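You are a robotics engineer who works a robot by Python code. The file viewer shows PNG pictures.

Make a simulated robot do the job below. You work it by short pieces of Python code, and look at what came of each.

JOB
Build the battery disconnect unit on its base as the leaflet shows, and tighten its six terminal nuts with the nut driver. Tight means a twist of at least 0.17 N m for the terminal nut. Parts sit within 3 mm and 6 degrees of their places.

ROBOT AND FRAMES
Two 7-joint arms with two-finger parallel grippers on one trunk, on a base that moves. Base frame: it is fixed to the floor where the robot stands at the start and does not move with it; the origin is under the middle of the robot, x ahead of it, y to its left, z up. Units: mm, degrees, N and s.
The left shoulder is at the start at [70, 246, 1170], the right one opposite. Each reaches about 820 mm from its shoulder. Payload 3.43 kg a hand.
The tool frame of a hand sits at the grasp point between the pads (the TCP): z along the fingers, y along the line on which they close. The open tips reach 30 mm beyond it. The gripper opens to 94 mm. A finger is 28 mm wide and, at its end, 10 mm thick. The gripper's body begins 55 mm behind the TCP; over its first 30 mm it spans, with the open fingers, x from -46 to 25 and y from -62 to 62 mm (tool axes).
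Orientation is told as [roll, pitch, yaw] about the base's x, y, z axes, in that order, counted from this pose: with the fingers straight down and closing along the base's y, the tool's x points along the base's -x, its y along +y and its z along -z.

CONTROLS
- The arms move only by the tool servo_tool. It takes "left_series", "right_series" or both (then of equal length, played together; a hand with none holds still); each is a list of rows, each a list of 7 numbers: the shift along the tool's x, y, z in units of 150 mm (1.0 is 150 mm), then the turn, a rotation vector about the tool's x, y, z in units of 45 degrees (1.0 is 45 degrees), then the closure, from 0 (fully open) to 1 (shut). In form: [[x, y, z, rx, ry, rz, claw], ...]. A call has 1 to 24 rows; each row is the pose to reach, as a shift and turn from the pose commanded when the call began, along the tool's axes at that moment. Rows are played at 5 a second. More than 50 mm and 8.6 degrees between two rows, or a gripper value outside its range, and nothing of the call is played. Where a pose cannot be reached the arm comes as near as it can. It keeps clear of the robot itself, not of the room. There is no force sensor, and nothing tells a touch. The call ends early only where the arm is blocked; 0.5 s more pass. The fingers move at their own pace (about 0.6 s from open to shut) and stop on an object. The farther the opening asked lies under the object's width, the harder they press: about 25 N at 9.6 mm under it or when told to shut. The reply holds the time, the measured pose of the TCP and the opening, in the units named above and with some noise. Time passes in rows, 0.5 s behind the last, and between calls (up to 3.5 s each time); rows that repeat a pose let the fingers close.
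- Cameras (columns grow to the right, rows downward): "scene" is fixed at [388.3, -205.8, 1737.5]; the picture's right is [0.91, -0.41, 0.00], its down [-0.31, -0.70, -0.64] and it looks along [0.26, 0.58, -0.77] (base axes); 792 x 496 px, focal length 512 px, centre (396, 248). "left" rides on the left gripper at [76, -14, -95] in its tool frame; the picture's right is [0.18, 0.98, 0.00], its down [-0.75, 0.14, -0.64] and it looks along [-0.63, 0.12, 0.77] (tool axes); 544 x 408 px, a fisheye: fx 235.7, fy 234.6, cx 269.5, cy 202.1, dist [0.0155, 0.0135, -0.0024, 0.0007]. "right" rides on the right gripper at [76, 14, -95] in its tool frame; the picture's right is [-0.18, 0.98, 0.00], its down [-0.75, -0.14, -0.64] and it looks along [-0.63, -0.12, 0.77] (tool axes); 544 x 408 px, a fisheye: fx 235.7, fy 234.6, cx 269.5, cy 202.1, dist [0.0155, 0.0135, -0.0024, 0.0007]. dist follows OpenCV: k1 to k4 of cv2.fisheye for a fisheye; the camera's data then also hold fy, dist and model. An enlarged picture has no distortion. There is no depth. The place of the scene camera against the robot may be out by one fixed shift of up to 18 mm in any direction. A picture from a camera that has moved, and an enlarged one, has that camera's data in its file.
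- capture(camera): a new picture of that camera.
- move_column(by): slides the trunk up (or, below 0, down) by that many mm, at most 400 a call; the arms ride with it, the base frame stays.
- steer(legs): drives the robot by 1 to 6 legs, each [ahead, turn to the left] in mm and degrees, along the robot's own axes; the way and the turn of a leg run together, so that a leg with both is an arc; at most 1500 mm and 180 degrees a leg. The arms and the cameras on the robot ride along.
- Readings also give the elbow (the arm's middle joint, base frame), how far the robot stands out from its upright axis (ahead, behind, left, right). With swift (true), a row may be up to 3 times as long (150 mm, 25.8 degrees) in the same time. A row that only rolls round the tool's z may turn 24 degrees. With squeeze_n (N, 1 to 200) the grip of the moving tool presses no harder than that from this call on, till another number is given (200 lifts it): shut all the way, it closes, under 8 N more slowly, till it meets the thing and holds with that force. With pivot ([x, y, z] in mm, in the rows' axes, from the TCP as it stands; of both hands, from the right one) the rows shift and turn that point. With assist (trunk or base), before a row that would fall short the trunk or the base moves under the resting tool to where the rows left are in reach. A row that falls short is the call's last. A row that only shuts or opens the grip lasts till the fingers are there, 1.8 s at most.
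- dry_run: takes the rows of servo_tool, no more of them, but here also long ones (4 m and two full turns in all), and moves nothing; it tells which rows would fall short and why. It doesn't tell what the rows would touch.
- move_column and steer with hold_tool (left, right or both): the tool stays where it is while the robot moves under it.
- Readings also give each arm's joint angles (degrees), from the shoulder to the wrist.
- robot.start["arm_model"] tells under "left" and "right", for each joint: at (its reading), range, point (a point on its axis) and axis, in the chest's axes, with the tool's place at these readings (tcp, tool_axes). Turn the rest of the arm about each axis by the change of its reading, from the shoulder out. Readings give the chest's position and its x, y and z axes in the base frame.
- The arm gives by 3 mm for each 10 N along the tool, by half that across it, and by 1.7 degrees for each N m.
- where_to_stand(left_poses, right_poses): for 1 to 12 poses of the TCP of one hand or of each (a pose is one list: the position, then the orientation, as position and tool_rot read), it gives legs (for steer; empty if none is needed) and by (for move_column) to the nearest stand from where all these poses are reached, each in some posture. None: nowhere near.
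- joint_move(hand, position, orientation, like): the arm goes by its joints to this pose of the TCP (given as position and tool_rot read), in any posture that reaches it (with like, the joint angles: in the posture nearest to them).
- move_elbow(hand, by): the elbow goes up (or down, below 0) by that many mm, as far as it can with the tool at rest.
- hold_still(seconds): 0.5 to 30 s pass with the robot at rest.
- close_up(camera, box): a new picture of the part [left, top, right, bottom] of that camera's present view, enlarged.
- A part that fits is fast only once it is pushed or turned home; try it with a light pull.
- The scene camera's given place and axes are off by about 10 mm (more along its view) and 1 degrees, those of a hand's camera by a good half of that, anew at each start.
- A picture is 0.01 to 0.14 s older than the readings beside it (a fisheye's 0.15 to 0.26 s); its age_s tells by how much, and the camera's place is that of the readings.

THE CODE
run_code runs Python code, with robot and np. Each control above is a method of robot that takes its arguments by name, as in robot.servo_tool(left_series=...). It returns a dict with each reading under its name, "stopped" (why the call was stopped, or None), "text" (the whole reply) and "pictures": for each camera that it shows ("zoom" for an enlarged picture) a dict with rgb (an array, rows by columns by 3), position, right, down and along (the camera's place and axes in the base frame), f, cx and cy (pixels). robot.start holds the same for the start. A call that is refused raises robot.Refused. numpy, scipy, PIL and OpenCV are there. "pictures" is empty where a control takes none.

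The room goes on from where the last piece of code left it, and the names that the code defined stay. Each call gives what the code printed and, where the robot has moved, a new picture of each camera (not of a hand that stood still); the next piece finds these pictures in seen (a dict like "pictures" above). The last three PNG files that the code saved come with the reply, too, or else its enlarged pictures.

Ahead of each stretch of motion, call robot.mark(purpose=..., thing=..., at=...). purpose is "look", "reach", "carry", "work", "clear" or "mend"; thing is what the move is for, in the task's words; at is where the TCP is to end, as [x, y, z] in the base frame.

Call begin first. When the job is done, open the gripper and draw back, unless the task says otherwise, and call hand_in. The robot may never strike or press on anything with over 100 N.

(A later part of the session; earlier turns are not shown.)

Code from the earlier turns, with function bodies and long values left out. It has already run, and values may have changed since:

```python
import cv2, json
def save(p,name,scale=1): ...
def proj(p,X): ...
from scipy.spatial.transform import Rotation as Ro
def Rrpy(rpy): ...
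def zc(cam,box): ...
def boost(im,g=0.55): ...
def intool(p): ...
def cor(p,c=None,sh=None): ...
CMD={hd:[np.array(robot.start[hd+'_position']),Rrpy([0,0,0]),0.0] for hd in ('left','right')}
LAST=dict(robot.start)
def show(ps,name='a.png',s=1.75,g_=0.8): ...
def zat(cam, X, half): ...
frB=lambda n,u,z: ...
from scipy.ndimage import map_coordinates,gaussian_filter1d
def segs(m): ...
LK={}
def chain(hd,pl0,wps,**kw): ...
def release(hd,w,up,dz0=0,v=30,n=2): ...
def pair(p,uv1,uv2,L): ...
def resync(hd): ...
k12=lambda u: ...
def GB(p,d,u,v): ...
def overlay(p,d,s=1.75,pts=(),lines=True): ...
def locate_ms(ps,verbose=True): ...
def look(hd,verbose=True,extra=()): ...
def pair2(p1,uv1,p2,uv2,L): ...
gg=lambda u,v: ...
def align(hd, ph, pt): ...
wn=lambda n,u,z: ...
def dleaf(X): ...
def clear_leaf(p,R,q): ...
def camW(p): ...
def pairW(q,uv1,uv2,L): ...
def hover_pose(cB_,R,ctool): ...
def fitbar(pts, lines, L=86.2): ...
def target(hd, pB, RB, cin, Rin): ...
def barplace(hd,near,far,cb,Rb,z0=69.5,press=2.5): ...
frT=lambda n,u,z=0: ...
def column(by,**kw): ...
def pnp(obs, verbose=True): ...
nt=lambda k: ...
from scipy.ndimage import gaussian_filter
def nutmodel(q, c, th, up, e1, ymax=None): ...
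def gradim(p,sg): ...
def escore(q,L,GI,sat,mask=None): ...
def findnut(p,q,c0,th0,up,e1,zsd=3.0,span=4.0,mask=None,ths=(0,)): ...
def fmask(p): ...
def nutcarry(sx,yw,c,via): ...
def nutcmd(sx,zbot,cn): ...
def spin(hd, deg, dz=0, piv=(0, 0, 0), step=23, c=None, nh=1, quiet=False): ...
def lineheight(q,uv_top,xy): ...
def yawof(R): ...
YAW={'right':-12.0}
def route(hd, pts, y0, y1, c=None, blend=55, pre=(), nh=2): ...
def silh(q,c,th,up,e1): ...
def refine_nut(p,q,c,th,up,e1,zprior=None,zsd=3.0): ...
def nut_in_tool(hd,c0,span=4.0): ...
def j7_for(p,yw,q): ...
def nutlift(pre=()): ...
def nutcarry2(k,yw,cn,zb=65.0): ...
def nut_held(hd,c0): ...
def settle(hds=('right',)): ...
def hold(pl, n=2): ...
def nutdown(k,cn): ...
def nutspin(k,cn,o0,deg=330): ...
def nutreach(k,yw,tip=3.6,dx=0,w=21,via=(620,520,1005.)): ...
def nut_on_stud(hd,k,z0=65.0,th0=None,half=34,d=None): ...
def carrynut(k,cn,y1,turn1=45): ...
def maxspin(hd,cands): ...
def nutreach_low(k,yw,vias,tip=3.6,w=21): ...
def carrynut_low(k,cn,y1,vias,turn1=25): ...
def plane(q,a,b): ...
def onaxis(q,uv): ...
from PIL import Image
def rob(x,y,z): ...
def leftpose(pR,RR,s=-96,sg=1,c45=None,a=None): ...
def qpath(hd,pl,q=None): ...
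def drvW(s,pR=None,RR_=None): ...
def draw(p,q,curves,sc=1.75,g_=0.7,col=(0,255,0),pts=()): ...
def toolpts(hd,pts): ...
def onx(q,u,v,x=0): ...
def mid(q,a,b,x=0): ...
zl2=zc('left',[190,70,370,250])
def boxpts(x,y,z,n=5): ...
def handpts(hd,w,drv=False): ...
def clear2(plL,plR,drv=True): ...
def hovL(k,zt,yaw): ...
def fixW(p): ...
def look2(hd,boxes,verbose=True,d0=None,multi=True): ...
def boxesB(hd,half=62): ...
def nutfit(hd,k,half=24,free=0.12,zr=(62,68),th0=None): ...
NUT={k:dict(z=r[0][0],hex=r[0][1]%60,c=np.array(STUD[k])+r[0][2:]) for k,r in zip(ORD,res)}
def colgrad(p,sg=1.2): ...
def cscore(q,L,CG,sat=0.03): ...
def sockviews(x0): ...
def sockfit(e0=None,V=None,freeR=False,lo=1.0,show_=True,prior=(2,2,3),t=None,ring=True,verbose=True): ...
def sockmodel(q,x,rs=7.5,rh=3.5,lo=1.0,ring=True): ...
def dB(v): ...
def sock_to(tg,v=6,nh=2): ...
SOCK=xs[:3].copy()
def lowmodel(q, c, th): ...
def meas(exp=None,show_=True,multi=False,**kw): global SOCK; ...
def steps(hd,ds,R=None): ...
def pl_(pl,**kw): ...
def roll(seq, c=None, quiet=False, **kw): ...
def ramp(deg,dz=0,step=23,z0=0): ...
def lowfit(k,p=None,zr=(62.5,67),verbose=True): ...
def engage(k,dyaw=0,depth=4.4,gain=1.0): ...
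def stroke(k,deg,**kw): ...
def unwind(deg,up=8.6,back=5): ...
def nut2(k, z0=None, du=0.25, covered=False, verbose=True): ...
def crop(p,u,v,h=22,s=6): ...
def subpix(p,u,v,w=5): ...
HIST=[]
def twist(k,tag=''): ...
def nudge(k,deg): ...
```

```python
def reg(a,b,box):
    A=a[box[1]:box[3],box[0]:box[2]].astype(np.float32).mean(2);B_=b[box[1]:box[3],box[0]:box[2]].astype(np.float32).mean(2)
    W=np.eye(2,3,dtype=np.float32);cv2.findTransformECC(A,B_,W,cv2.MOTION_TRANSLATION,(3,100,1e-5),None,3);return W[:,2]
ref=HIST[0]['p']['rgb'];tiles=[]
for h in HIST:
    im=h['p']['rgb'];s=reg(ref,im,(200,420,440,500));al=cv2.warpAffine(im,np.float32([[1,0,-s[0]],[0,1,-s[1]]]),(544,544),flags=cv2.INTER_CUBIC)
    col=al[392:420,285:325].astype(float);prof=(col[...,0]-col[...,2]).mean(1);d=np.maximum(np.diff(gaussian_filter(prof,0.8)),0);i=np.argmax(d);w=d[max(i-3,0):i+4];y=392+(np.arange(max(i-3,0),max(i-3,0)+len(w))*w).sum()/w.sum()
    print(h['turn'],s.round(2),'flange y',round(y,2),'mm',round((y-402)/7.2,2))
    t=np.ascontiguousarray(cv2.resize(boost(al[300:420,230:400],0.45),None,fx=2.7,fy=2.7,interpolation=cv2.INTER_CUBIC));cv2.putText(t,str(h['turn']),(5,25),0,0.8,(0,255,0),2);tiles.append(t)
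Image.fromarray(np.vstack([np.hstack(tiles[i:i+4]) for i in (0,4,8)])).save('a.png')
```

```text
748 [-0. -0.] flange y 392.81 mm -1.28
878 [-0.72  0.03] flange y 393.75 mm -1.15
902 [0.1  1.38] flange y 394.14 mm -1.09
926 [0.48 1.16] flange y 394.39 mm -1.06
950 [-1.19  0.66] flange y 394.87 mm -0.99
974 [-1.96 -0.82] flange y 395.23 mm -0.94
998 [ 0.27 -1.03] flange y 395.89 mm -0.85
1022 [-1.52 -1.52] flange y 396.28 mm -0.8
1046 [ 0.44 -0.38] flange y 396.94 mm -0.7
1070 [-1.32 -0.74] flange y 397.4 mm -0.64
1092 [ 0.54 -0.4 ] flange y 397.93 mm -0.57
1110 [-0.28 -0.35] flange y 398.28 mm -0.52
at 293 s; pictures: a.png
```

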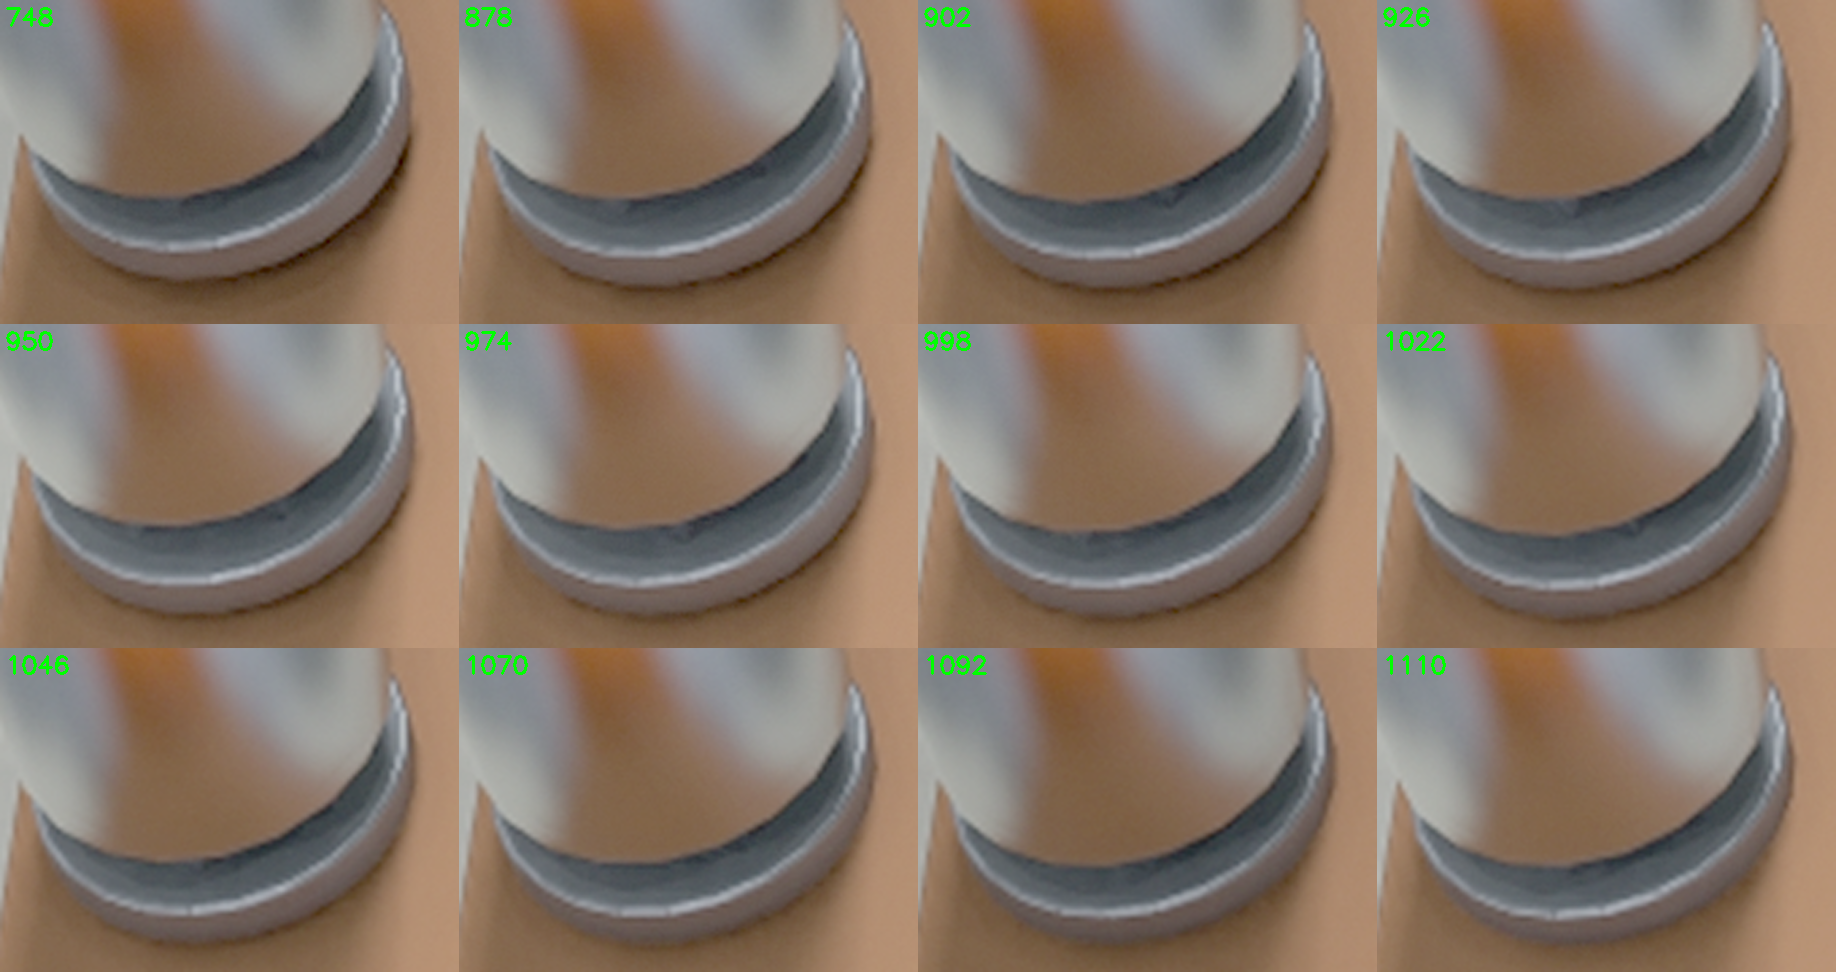

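```python
def flange_y(hs,box=(200,420,440,500),cols=(285,325),rows=(385,420),name='a.png'):
    ref=hs[0]['p']['rgb'];tiles=[];out=[]
    for h in hs:
        im=h['p']['rgb'];s=reg(ref,im,box);al=cv2.warpAffine(im,np.float32([[1,0,-s[0]],[0,1,-s[1]]]),(544,544),flags=cv2.INTER_CUBIC)
        col=al[rows[0]:rows[1],cols[0]:cols[1]].astype(float);prof=(col[...,0]-col[...,2]).mean(1);d=np.maximum(np.diff(gaussian_filter(prof,0.8)),0);i=np.argmax(d);w=d[max(i-3,0):i+4];y=rows[0]+(np.arange(max(i-3,0),max(i-3,0)+len(w))*w).sum()/w.sum()
        out.append((h['turn'],round(y,2)))
        t=np.ascontiguousarray(cv2.resize(boost(al[300:420,230:400],0.45),None,fx=2.7,fy=2.7,interpolation=cv2.INTER_CUBIC));cv2.putText(t,str(h['turn']),(5,25),0,0.8,(0,255,0),2);tiles.append(t)
    print(out);Image.fromarray(np.hstack(tiles[-4:])).save(name)
a,b=nudge('FR',28)
flange_y(HIST[-6:]);show([HIST[-2]['h'],HIST[-1]['h']],'b.png',g_=0.6)
```

```text
FR turn 1138 yaw -262 lag by picture [-0.06 -0.29 -0.1 ] by reading [ 0.14 -0.28 -0.12] w 30.4 J7 -170.9 
[(1022, np.float64(394.76)), (1046, np.float64(395.27)), (1070, np.float64(395.93)), (1092, np.float64(396.29)), (1110, np.float64(396.61)), (1138, np.float64(397.24))]
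at 295 s; pictures: scene, left, a.png, b.png
```

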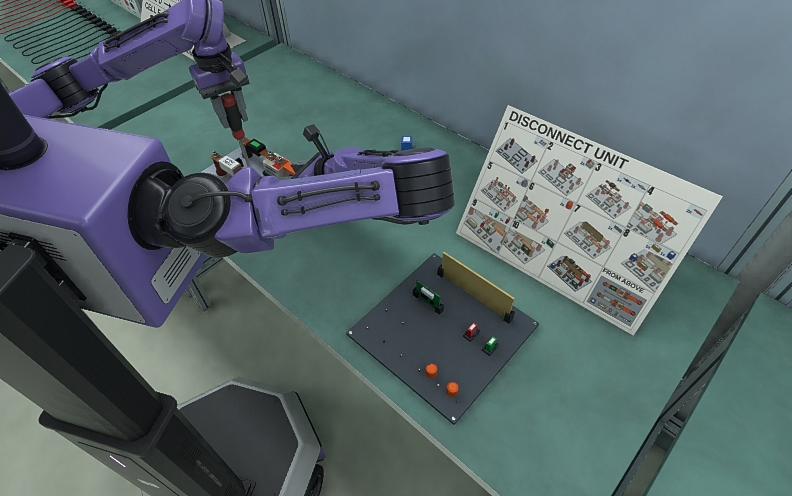

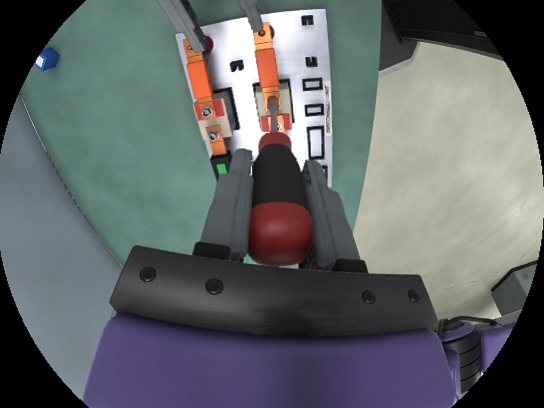

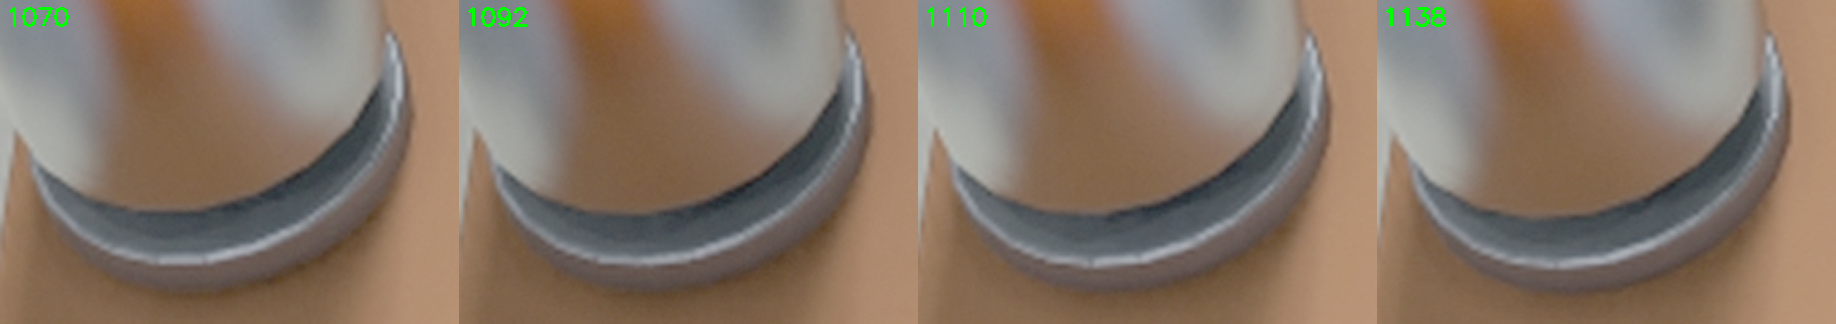

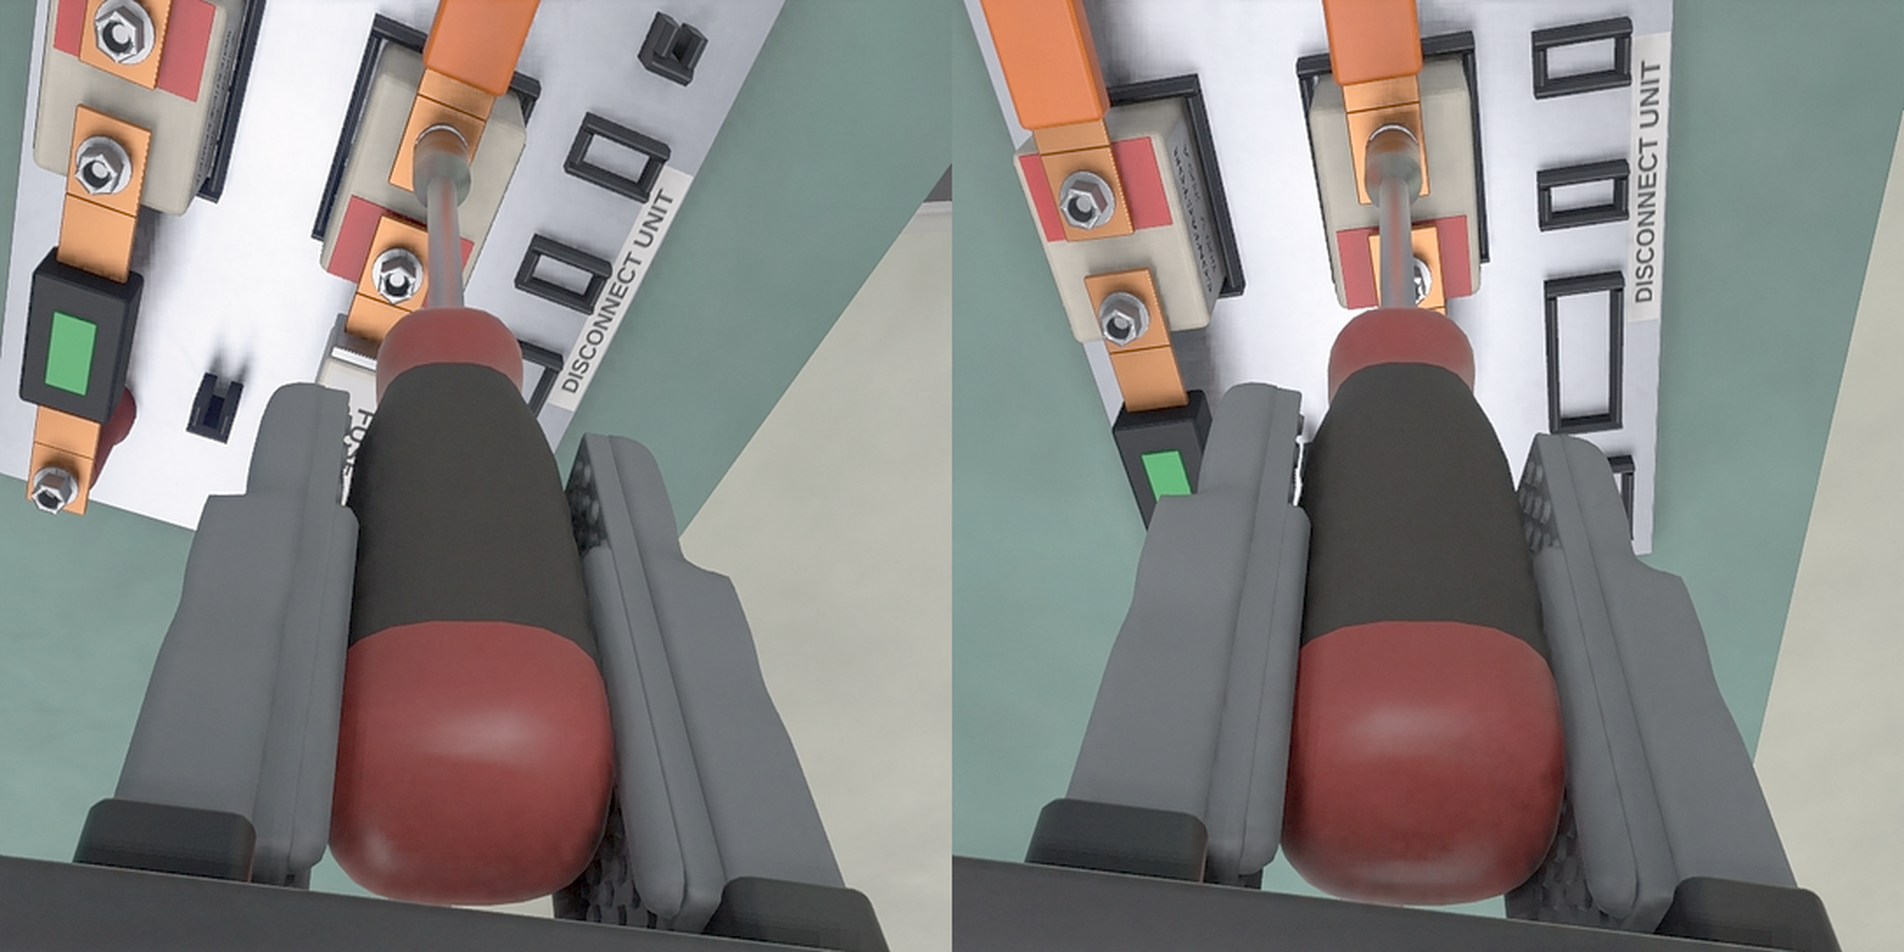

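```python
r=unwind(360,up=9.0);print(YAW['left'])
meas(show_=False);x,im=nut2('FR');p=zat('right',frB(*NUT['FR']['c'],58),14)
Image.fromarray(np.hstack([im,cv2.resize(boost(p['rgb'],0.55),None,fx=1.75,fy=1.75,interpolation=cv2.INTER_CUBIC)])).save('a.png');print(NUT['FR'])
```

```text
left t 299.0 cmd [ 426.74  758.5  1129.67] err [-0.94 -1.5  -0.37] [ 0.12 -0.08 -0.22] camerr None w 30.4 q [147.0, -8.9, 43.8, 90.5, 0.7, -71.2, 124.0] chest 1233.2
102.91627581724413
socket B [-19.83 -36.92  65.96   7.46   3.5 ] score 75 in tool [ -0.55  -0.15 196.77]
  left tool B [-20.12 -36.74 262.73] rot off [-0.2  -0.   -0.12] | to nut [-1.53 -0.07] 3.75
FR place [-18.29 -36.79] (was [-18.3  -36.85] ) hex 59.9 nut-yaw 43.6 score 51
{'z': 62.21666666666664, 'hex': np.float64(48.605022580721844), 'c': array([-18.3 , -36.85]), 'turn': 1138}
at 300 s; pictures: scene, left, a.png
```

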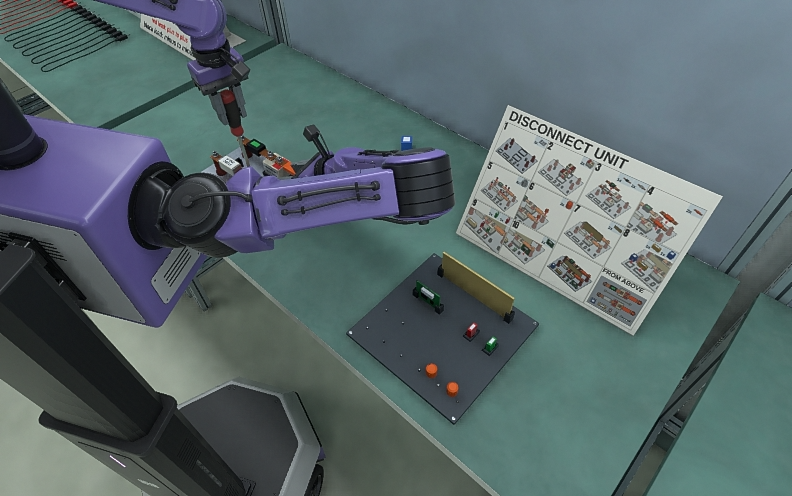

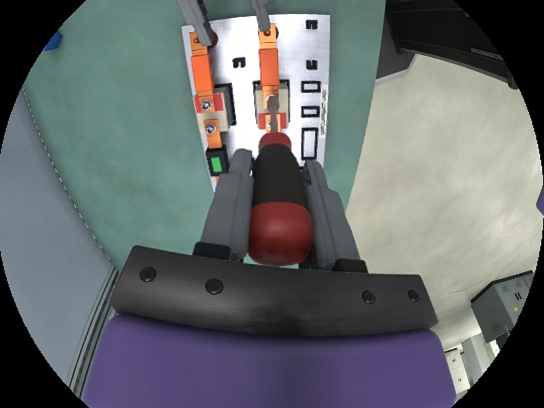

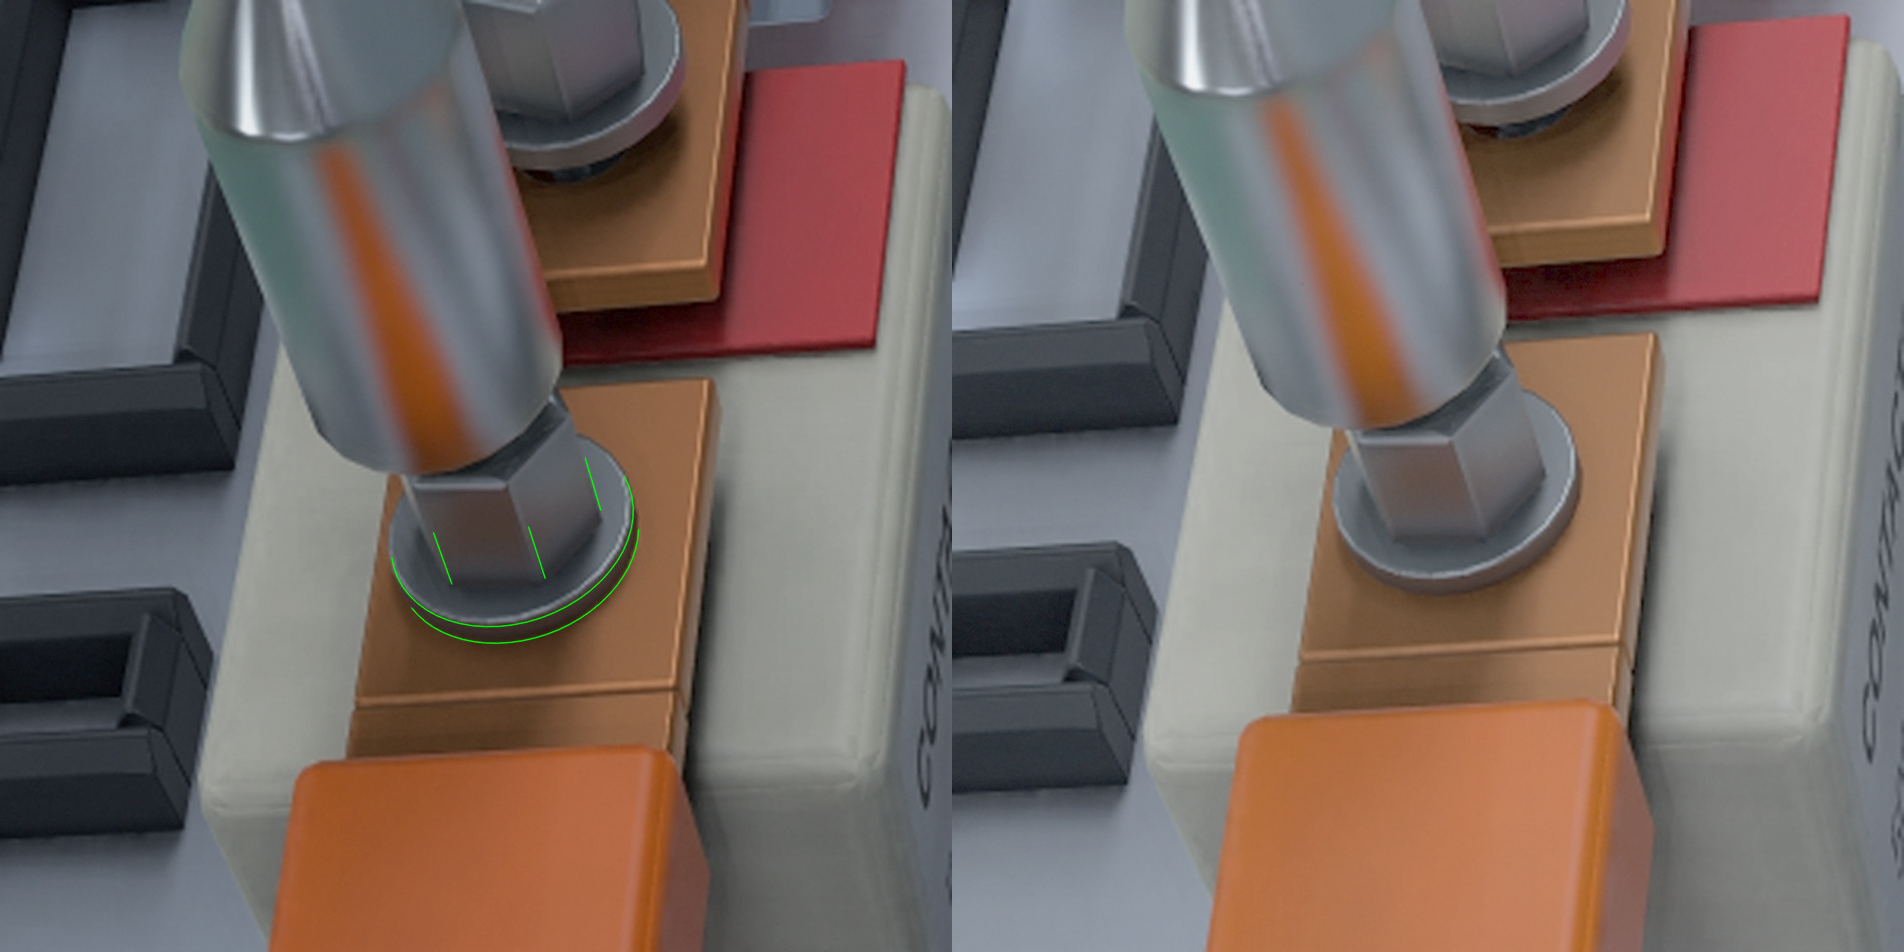

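```python
HB=[240,190,320,232]
def seam(p):
    # the red/black seam of the handle, as points on a plane across the tool
    a=p['rgb'].astype(float);f=gaussian_filter((a[...,0]-a[...,1])/(a[...,0]+a[...,1]+8),0.8);q=cor(intool(p));H_,W_=f.shape
    th=np.radians(np.linspace(-52,52,209));z0=-16.0;out=[]
    rs=np.linspace(12,20,161);X=np.stack([rs[None]*np.cos(th)[:,None],1.5+rs[None]*np.sin(th)[:,None],np.full((len(th),len(rs)),z0)],-1);uv=proj(q,X)
    v=map_coordinates(f,[uv[...,1],uv[...,0]],order=1,mode='nearest');lo=v[:,-25:].mean(1);hi=v[:,:25].mean(1)
    return th,12+np.clip((v-lo[:,None])/(hi-lo)[:,None],0,1).sum(1)*0.05
import matplotlib;matplotlib.use('Agg')
```

```text
Traceback (most recent call last):
  File "code143", line 10, in <module>
    import matplotlib;matplotlib.use('Agg')
    ^^^^^^^^^^^^^^^^^
ModuleNotFoundError: No module named 'matplotlib'
at 300 s; pictures: none, as the robot has not moved
```

```python
def curves(Ys,name='a.png',sc=300,gap=60):
    im=np.full((gap*(len(Ys)+1),1500,3),255,np.uint8)
    for i,Y in enumerate(Ys):
        x=np.linspace(20,1480,len(Y));cv2.polylines(im,[np.stack([x,gap*(i+1)-sc*Y],1).astype(np.int32)],False,(200*(i%2),0,200*(1-i%2)),1,cv2.LINE_AA)
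    Image.fromarray(im).save(name)
Ys=[];hz=zc('left',HB)
for p in [zl2]+[h['h'] for h in HIST]+[hz]:
    th,rr=seam(p);Ys.append(rr-np.polyval(np.polyfit(th,rr,4),th))
print(rr[::20]);curves(Ys);save(boost(hz['rgb'],0.6),'b.png',2.5)
```

```text
[17.46 16.95 16.47 16.09 15.76 15.91 16.11 16.45 16.57 16.17 15.75]
at 300 s; pictures: a.png, b.png
```

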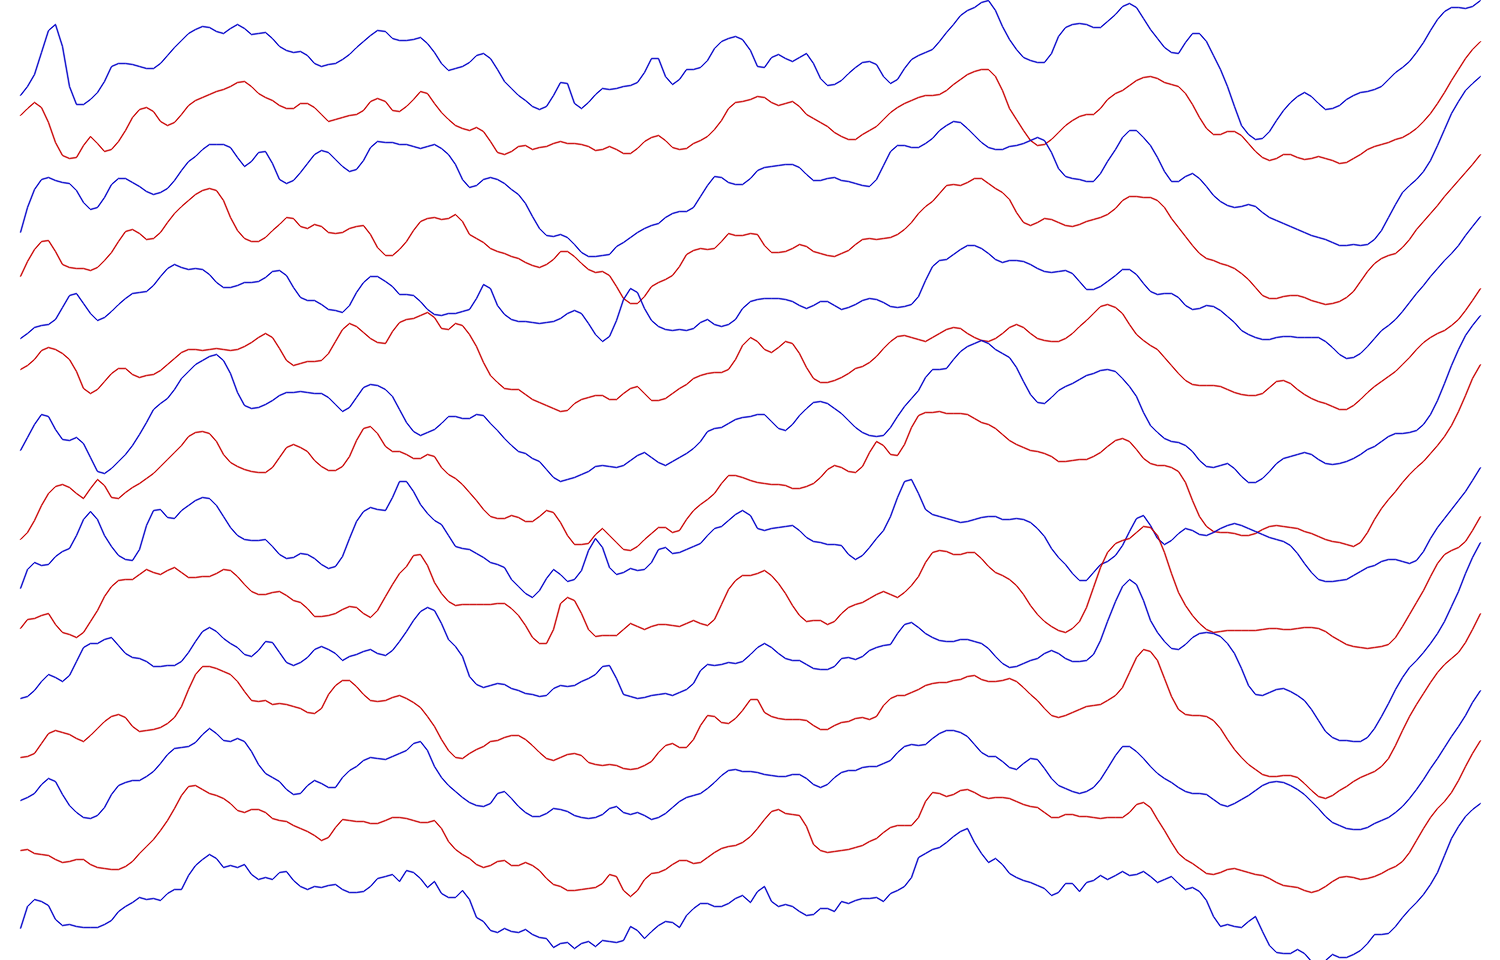

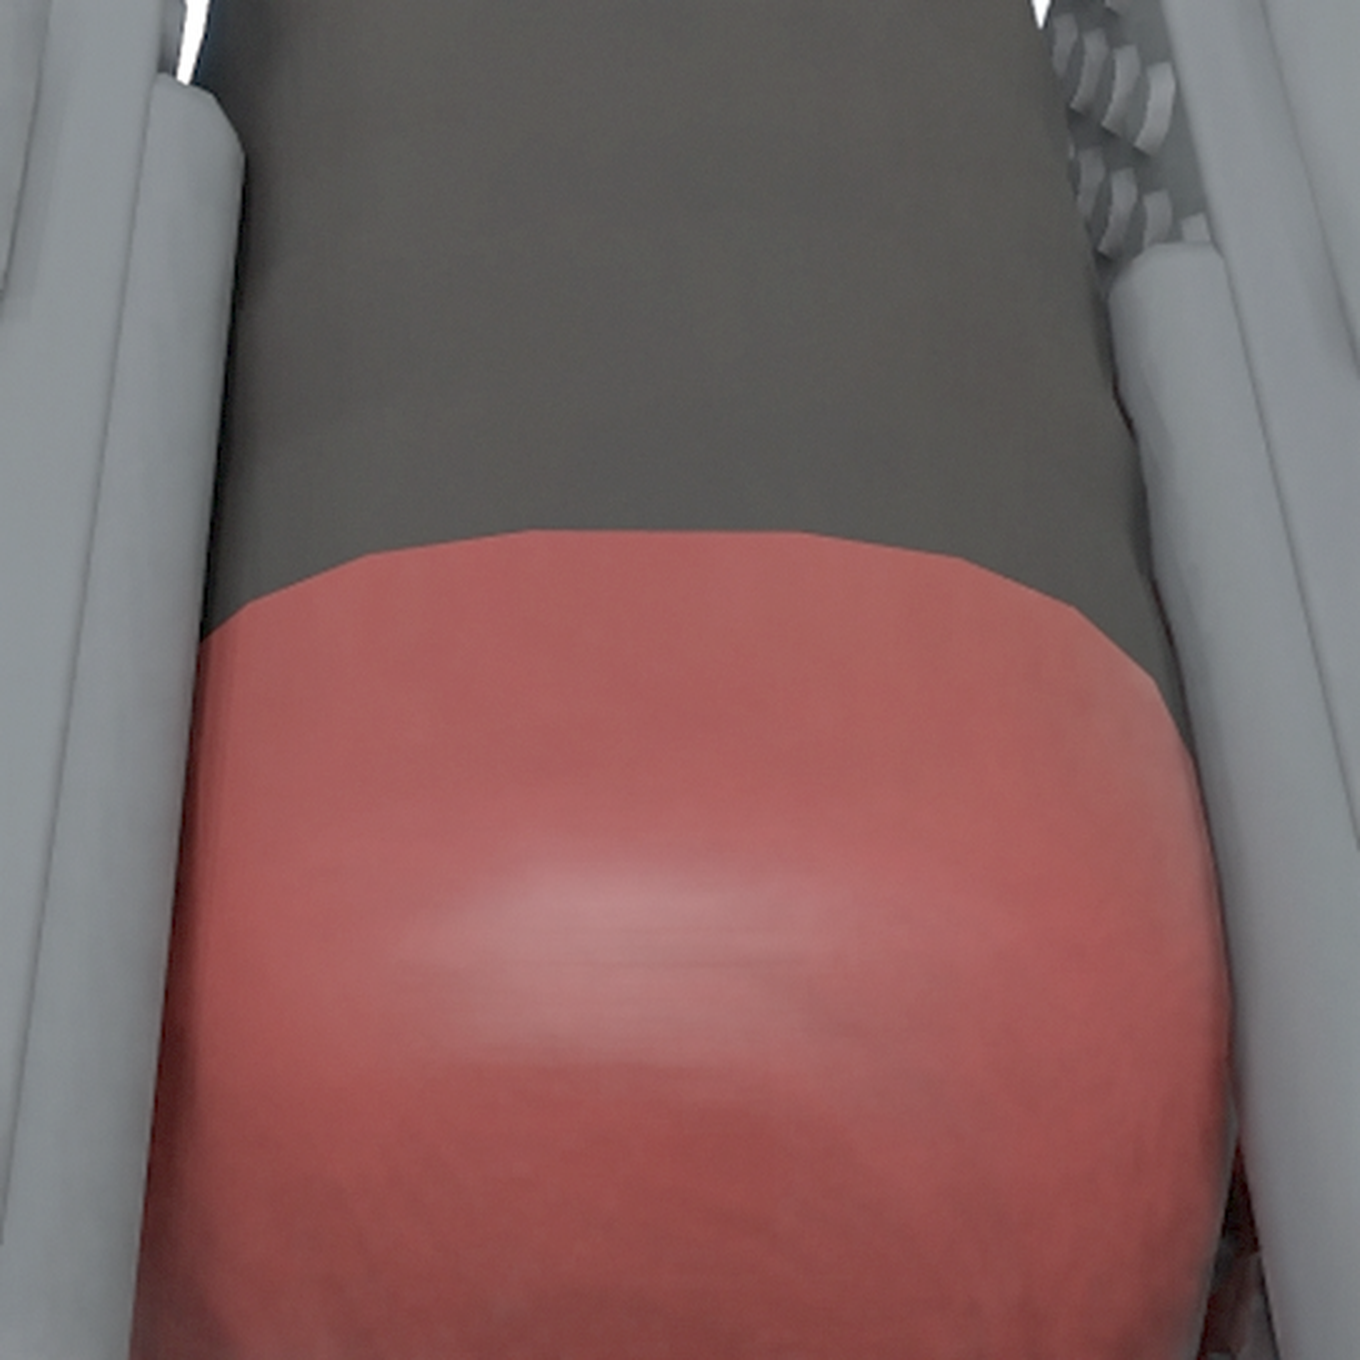

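```python
def seam(p):
    a=p['rgb'].astype(float);f=gaussian_filter((a[...,0]-a[...,1])/(a[...,0]+a[...,1]+8),0.8);q=cor(intool(p))
    th=np.radians(np.linspace(-50,56,213));rs=np.linspace(13,19.6,133);X=np.stack([rs[None]*np.cos(th)[:,None],1.5+rs[None]*np.sin(th)[:,None],np.full((len(th),len(rs)),-16.0)],-1);uv=proj(q,X)
    v=map_coordinates(f,[uv[...,1],uv[...,0]],order=1,mode='nearest');d=-np.diff(v,axis=1);d=gaussian_filter(d,(0,2));i=np.clip(d.argmax(1),8,123);idx=i[:,None]+np.arange(-8,9);w=np.maximum(np.take_along_axis(d,idx,1),0)**2
    return th,13.025+0.05*(idx*w).sum(1)/w.sum(1)
SEAM0=seam(hz)
def slip(p=None):
    p=zc('left',HB) if p is None else p;th,rr=seam(p);best=[]
    for dd in np.arange(-44,44.1,0.5):
        t2=th+np.radians(dd);t2=np.where(t2>th[-1],t2-np.pi/2,np.where(t2<th[0],t2+np.pi/2,t2));m=np.abs(t2-th-np.radians(dd))<1e-6
        r0=np.interp(t2[m],*SEAM0);A=np.stack([np.ones(m.sum()),np.cos(th[m]),np.sin(th[m])],1);y=rr[m]-r0;c=np.linalg.lstsq(A,y,rcond=None)[0];best.append((np.std(y-A@c)*(len(th)/m.sum())**2,dd,c))
    s=min(best,key=lambda b:b[0]);return s[1],round(s[0],3),s[2].round(2)
print([slip(h['h'])[:2] for h in HIST[::3]],slip())
def twist(k,tag=''):
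    er=np.degrees(Ro.from_matrix(Rrpy(LAST['left_tool_rot'])@CMD['left'][1].T).as_rotvec())
    p=zat('right',frB(*NUT[k]['c'],66),22 if k[0]!='P' else 16);h=zc('left',HB);s=slip(h)
    HIST.append(dict(k=k,turn=NUT[k].get('turn',0),yaw=YAW['left'],er=er,p=p,h=h,slip=s[0]))
    print(k,'turn',NUT[k].get('turn',0),'yaw',round(YAW['left']),'lag',er.round(2),'w',LAST['left_gripper_width'],'slip',s,'J7',LAST['left_joint angles'][6],tag);return s[0],er[2]
def nudge(k,deg):
    r=roll([(deg/2,-deg/720),(deg,-deg/360)],quiet=True);NUT[k]['turn']+=deg;NUT[k]['z']-=deg/360;return twist(k)
engage('FR',1,depth=4.0);settle(('left',));meas(show_=False)
if SOCK[2]<NUT['FR']['z']-2.8:
    s0,_=twist('FR')
    for i in range(3):
        s,l=nudge('FR',20)
        if abs(s-s0)>2.5 or LAST['left_gripper_width']>30.8: break
flange_y(HIST[-5:]);show([HIST[-2]['h'],HIST[-1]['h']],'b.png',g_=0.6)
```

```text
[(np.float64(-0.5), np.float64(0.033)), (np.float64(0.0), np.float64(0.035)), (np.float64(0.0), np.float64(0.032)), (np.float64(0.0), np.float64(0.028)), (np.float64(0.0), np.float64(0.064))] (np.float64(0.0), np.float64(0.007), array([ 0.02, -0.02,  0.  ]))
left t 300.7 cmd [ 428.07  759.24 1121.92] err [-0.47 -0.64 -0.82] [ 0.    0.   -0.22] camerr None w 30.4 q [146.3, -9.7, 43.1, 90.2, 0.6, -70.3, 124.3] chest 1233.2
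  zs [64.4 61.8 59.2 58.2]
socket B [-18.27 -36.55  57.85   7.46   3.5 ] score 81 in tool [ -0.5   -0.09 196.82]
  left tool B [-17.91 -36.65 254.68] rot off [-0.11  0.16 -0.19] | to nut [0.03 0.3 ] -4.36
FR turn 1138 yaw 104 lag [-0.02  0.1  -0.22] w 30.4 slip (np.float64(0.0), np.float64(0.012), array([ 0.03, -0.04, -0.  ])) J7 124.3 
FR turn 1158 yaw 84 lag [ 0.19 -0.12  0.08] w 30.4 slip (np.float64(0.0), np.float64(0.015), array([ 0.08, -0.2 , -0.04])) J7 108.8 
FR turn 1178 yaw 64 lag [ 0.18 -0.31 -0.02] w 30.5 slip (np.float64(0.0), np.float64(0.026), array([ 0.14, -0.32, -0.04])) J7 94.1 
FR turn 1198 yaw 44 lag [ 0.13 -0.43  0.38] w 30.5 slip (np.float64(0.0), np.float64(0.031), array([ 0.14, -0.39,  0.01])) J7 79.3 
[(1138, np.float64(398.18)), (1138, np.float64(398.11)), (1158, np.float64(398.32)), (1178, np.float64(398.32)), (1198, np.float64(398.2))]
at 304 s; pictures: scene, left, a.png, b.png
```

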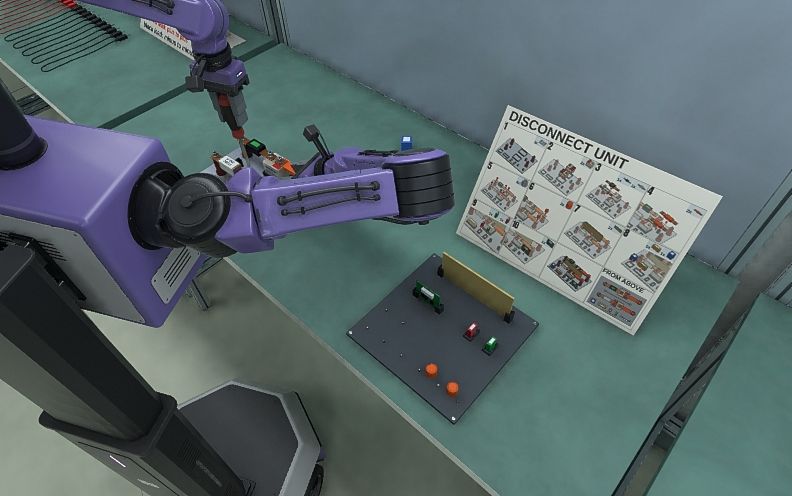

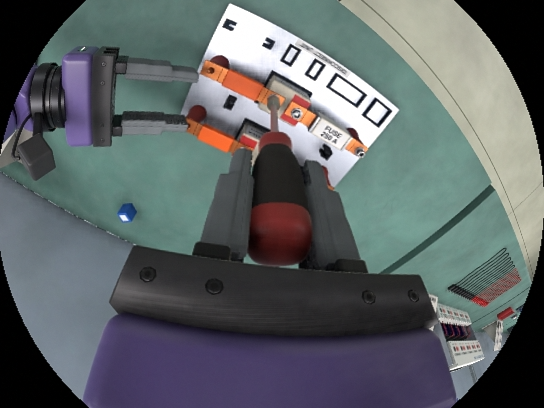

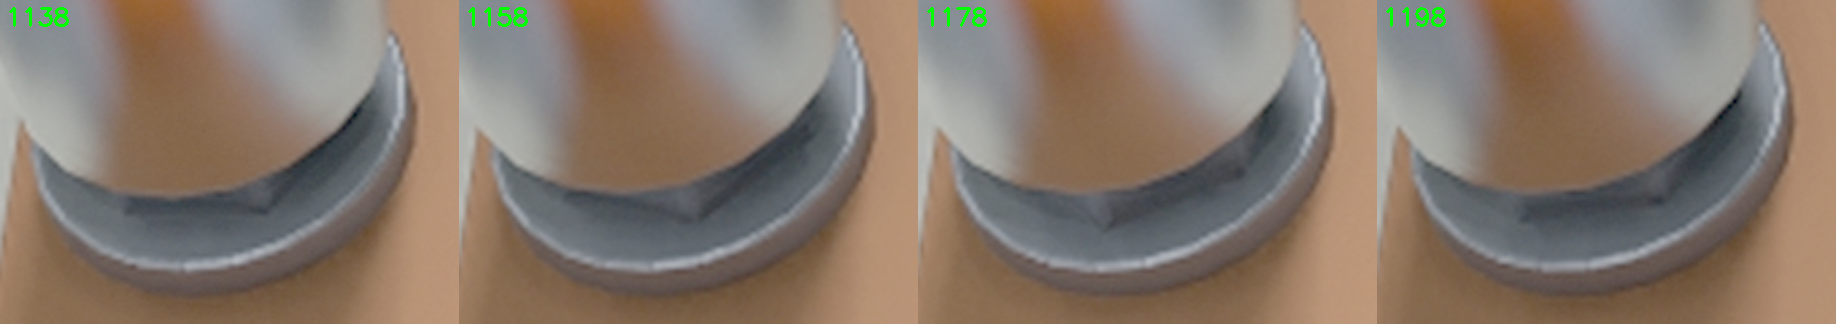

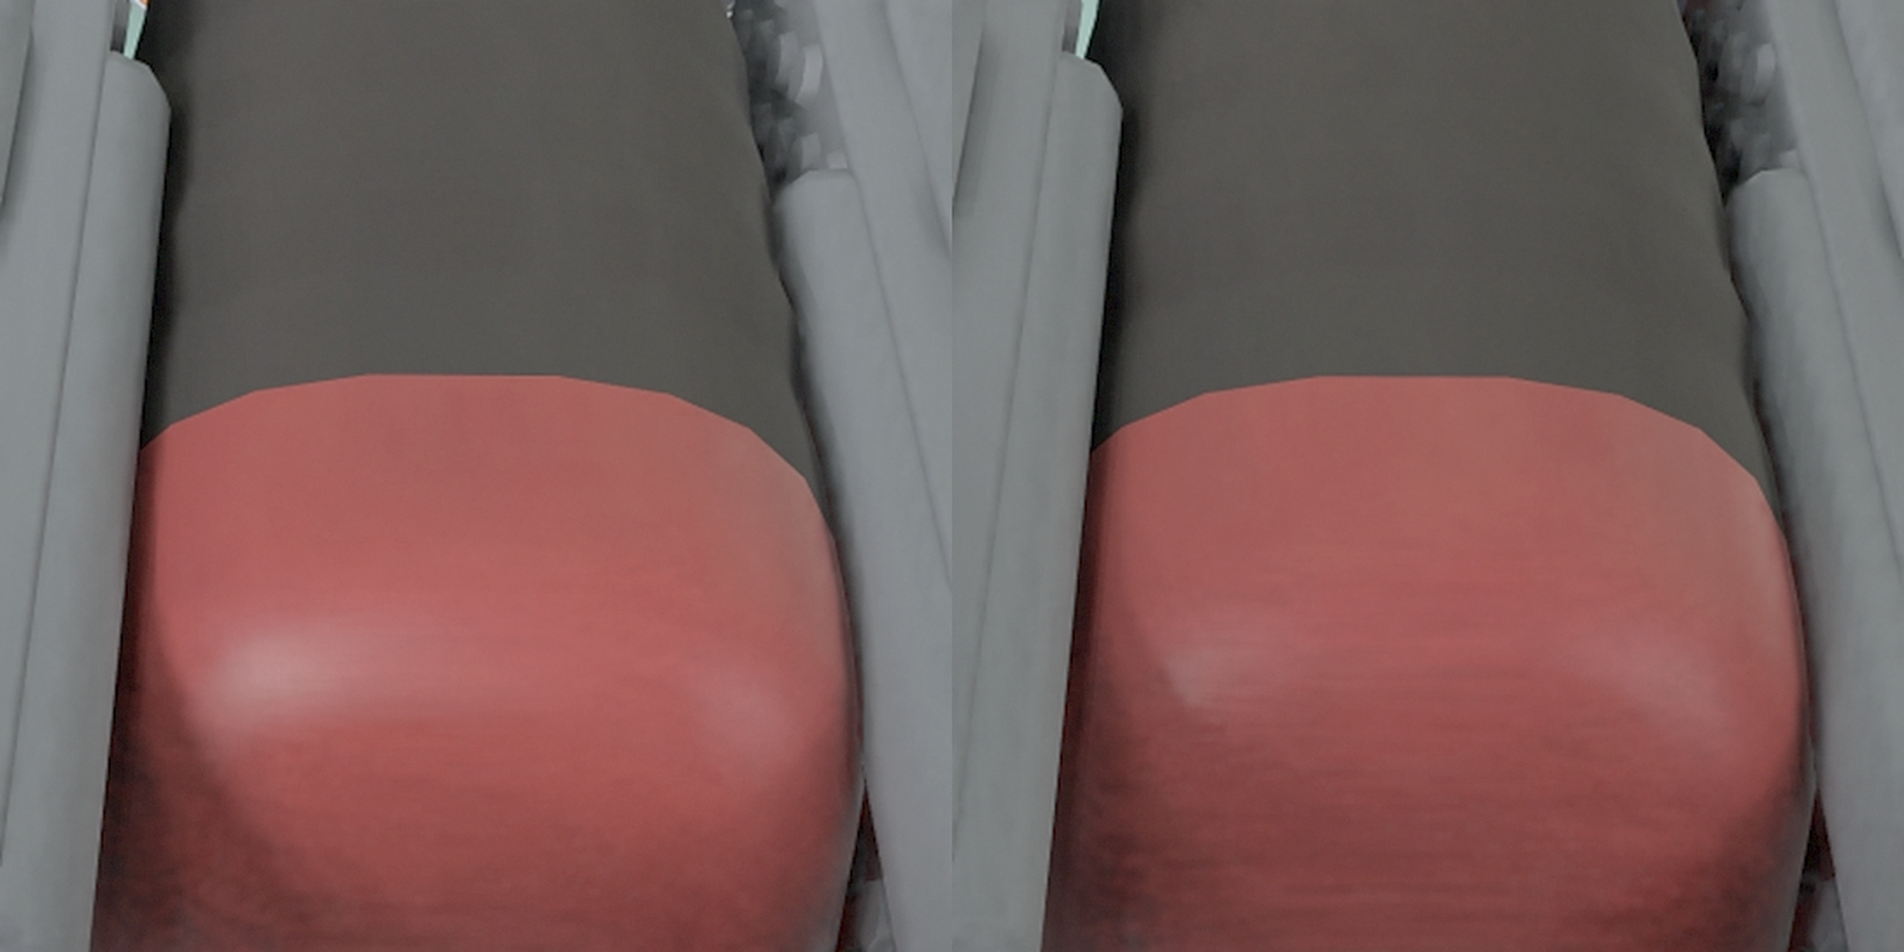

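```python
def lagpic():
    look2('left',boxesB('left'),False,LK['left']['d']*[1,1,1,0,0,0],False);return np.degrees(Ro.from_matrix(LK['left']['dR']).as_rotvec()).round(2)
print(lagpic())
for i in range(3):
    s,l=nudge('FR',16);print('   picture lag',lagpic(),'right off',LK['right']['d'][5].round(2))
    if abs(s-s0)>2.5 or LAST['left_gripper_width']>30.8 or l>0.8: break
flange_y(HIST[-5:]);show([HIST[-2]['h'],HIST[-1]['h']],'b.png',g_=0.6)
```

```text
[-0.1  -0.45  0.8 ]
FR turn 1214 yaw 28 lag [ 0.05 -0.31  0.58] w 30.4 slip (np.float64(7.5), np.float64(0.064), array([ 0.07, -1.4 , -0.58])) J7 66.5 
   picture lag [-0.17 -0.2   1.42] right off 0.12
[(1138, np.float64(399.03)), (1158, np.float64(399.31)), (1178, np.float64(399.32)), (1198, np.float64(399.23)), (1214, np.float64(399.29))]
at 305 s; pictures: scene, left, a.png, b.png
```

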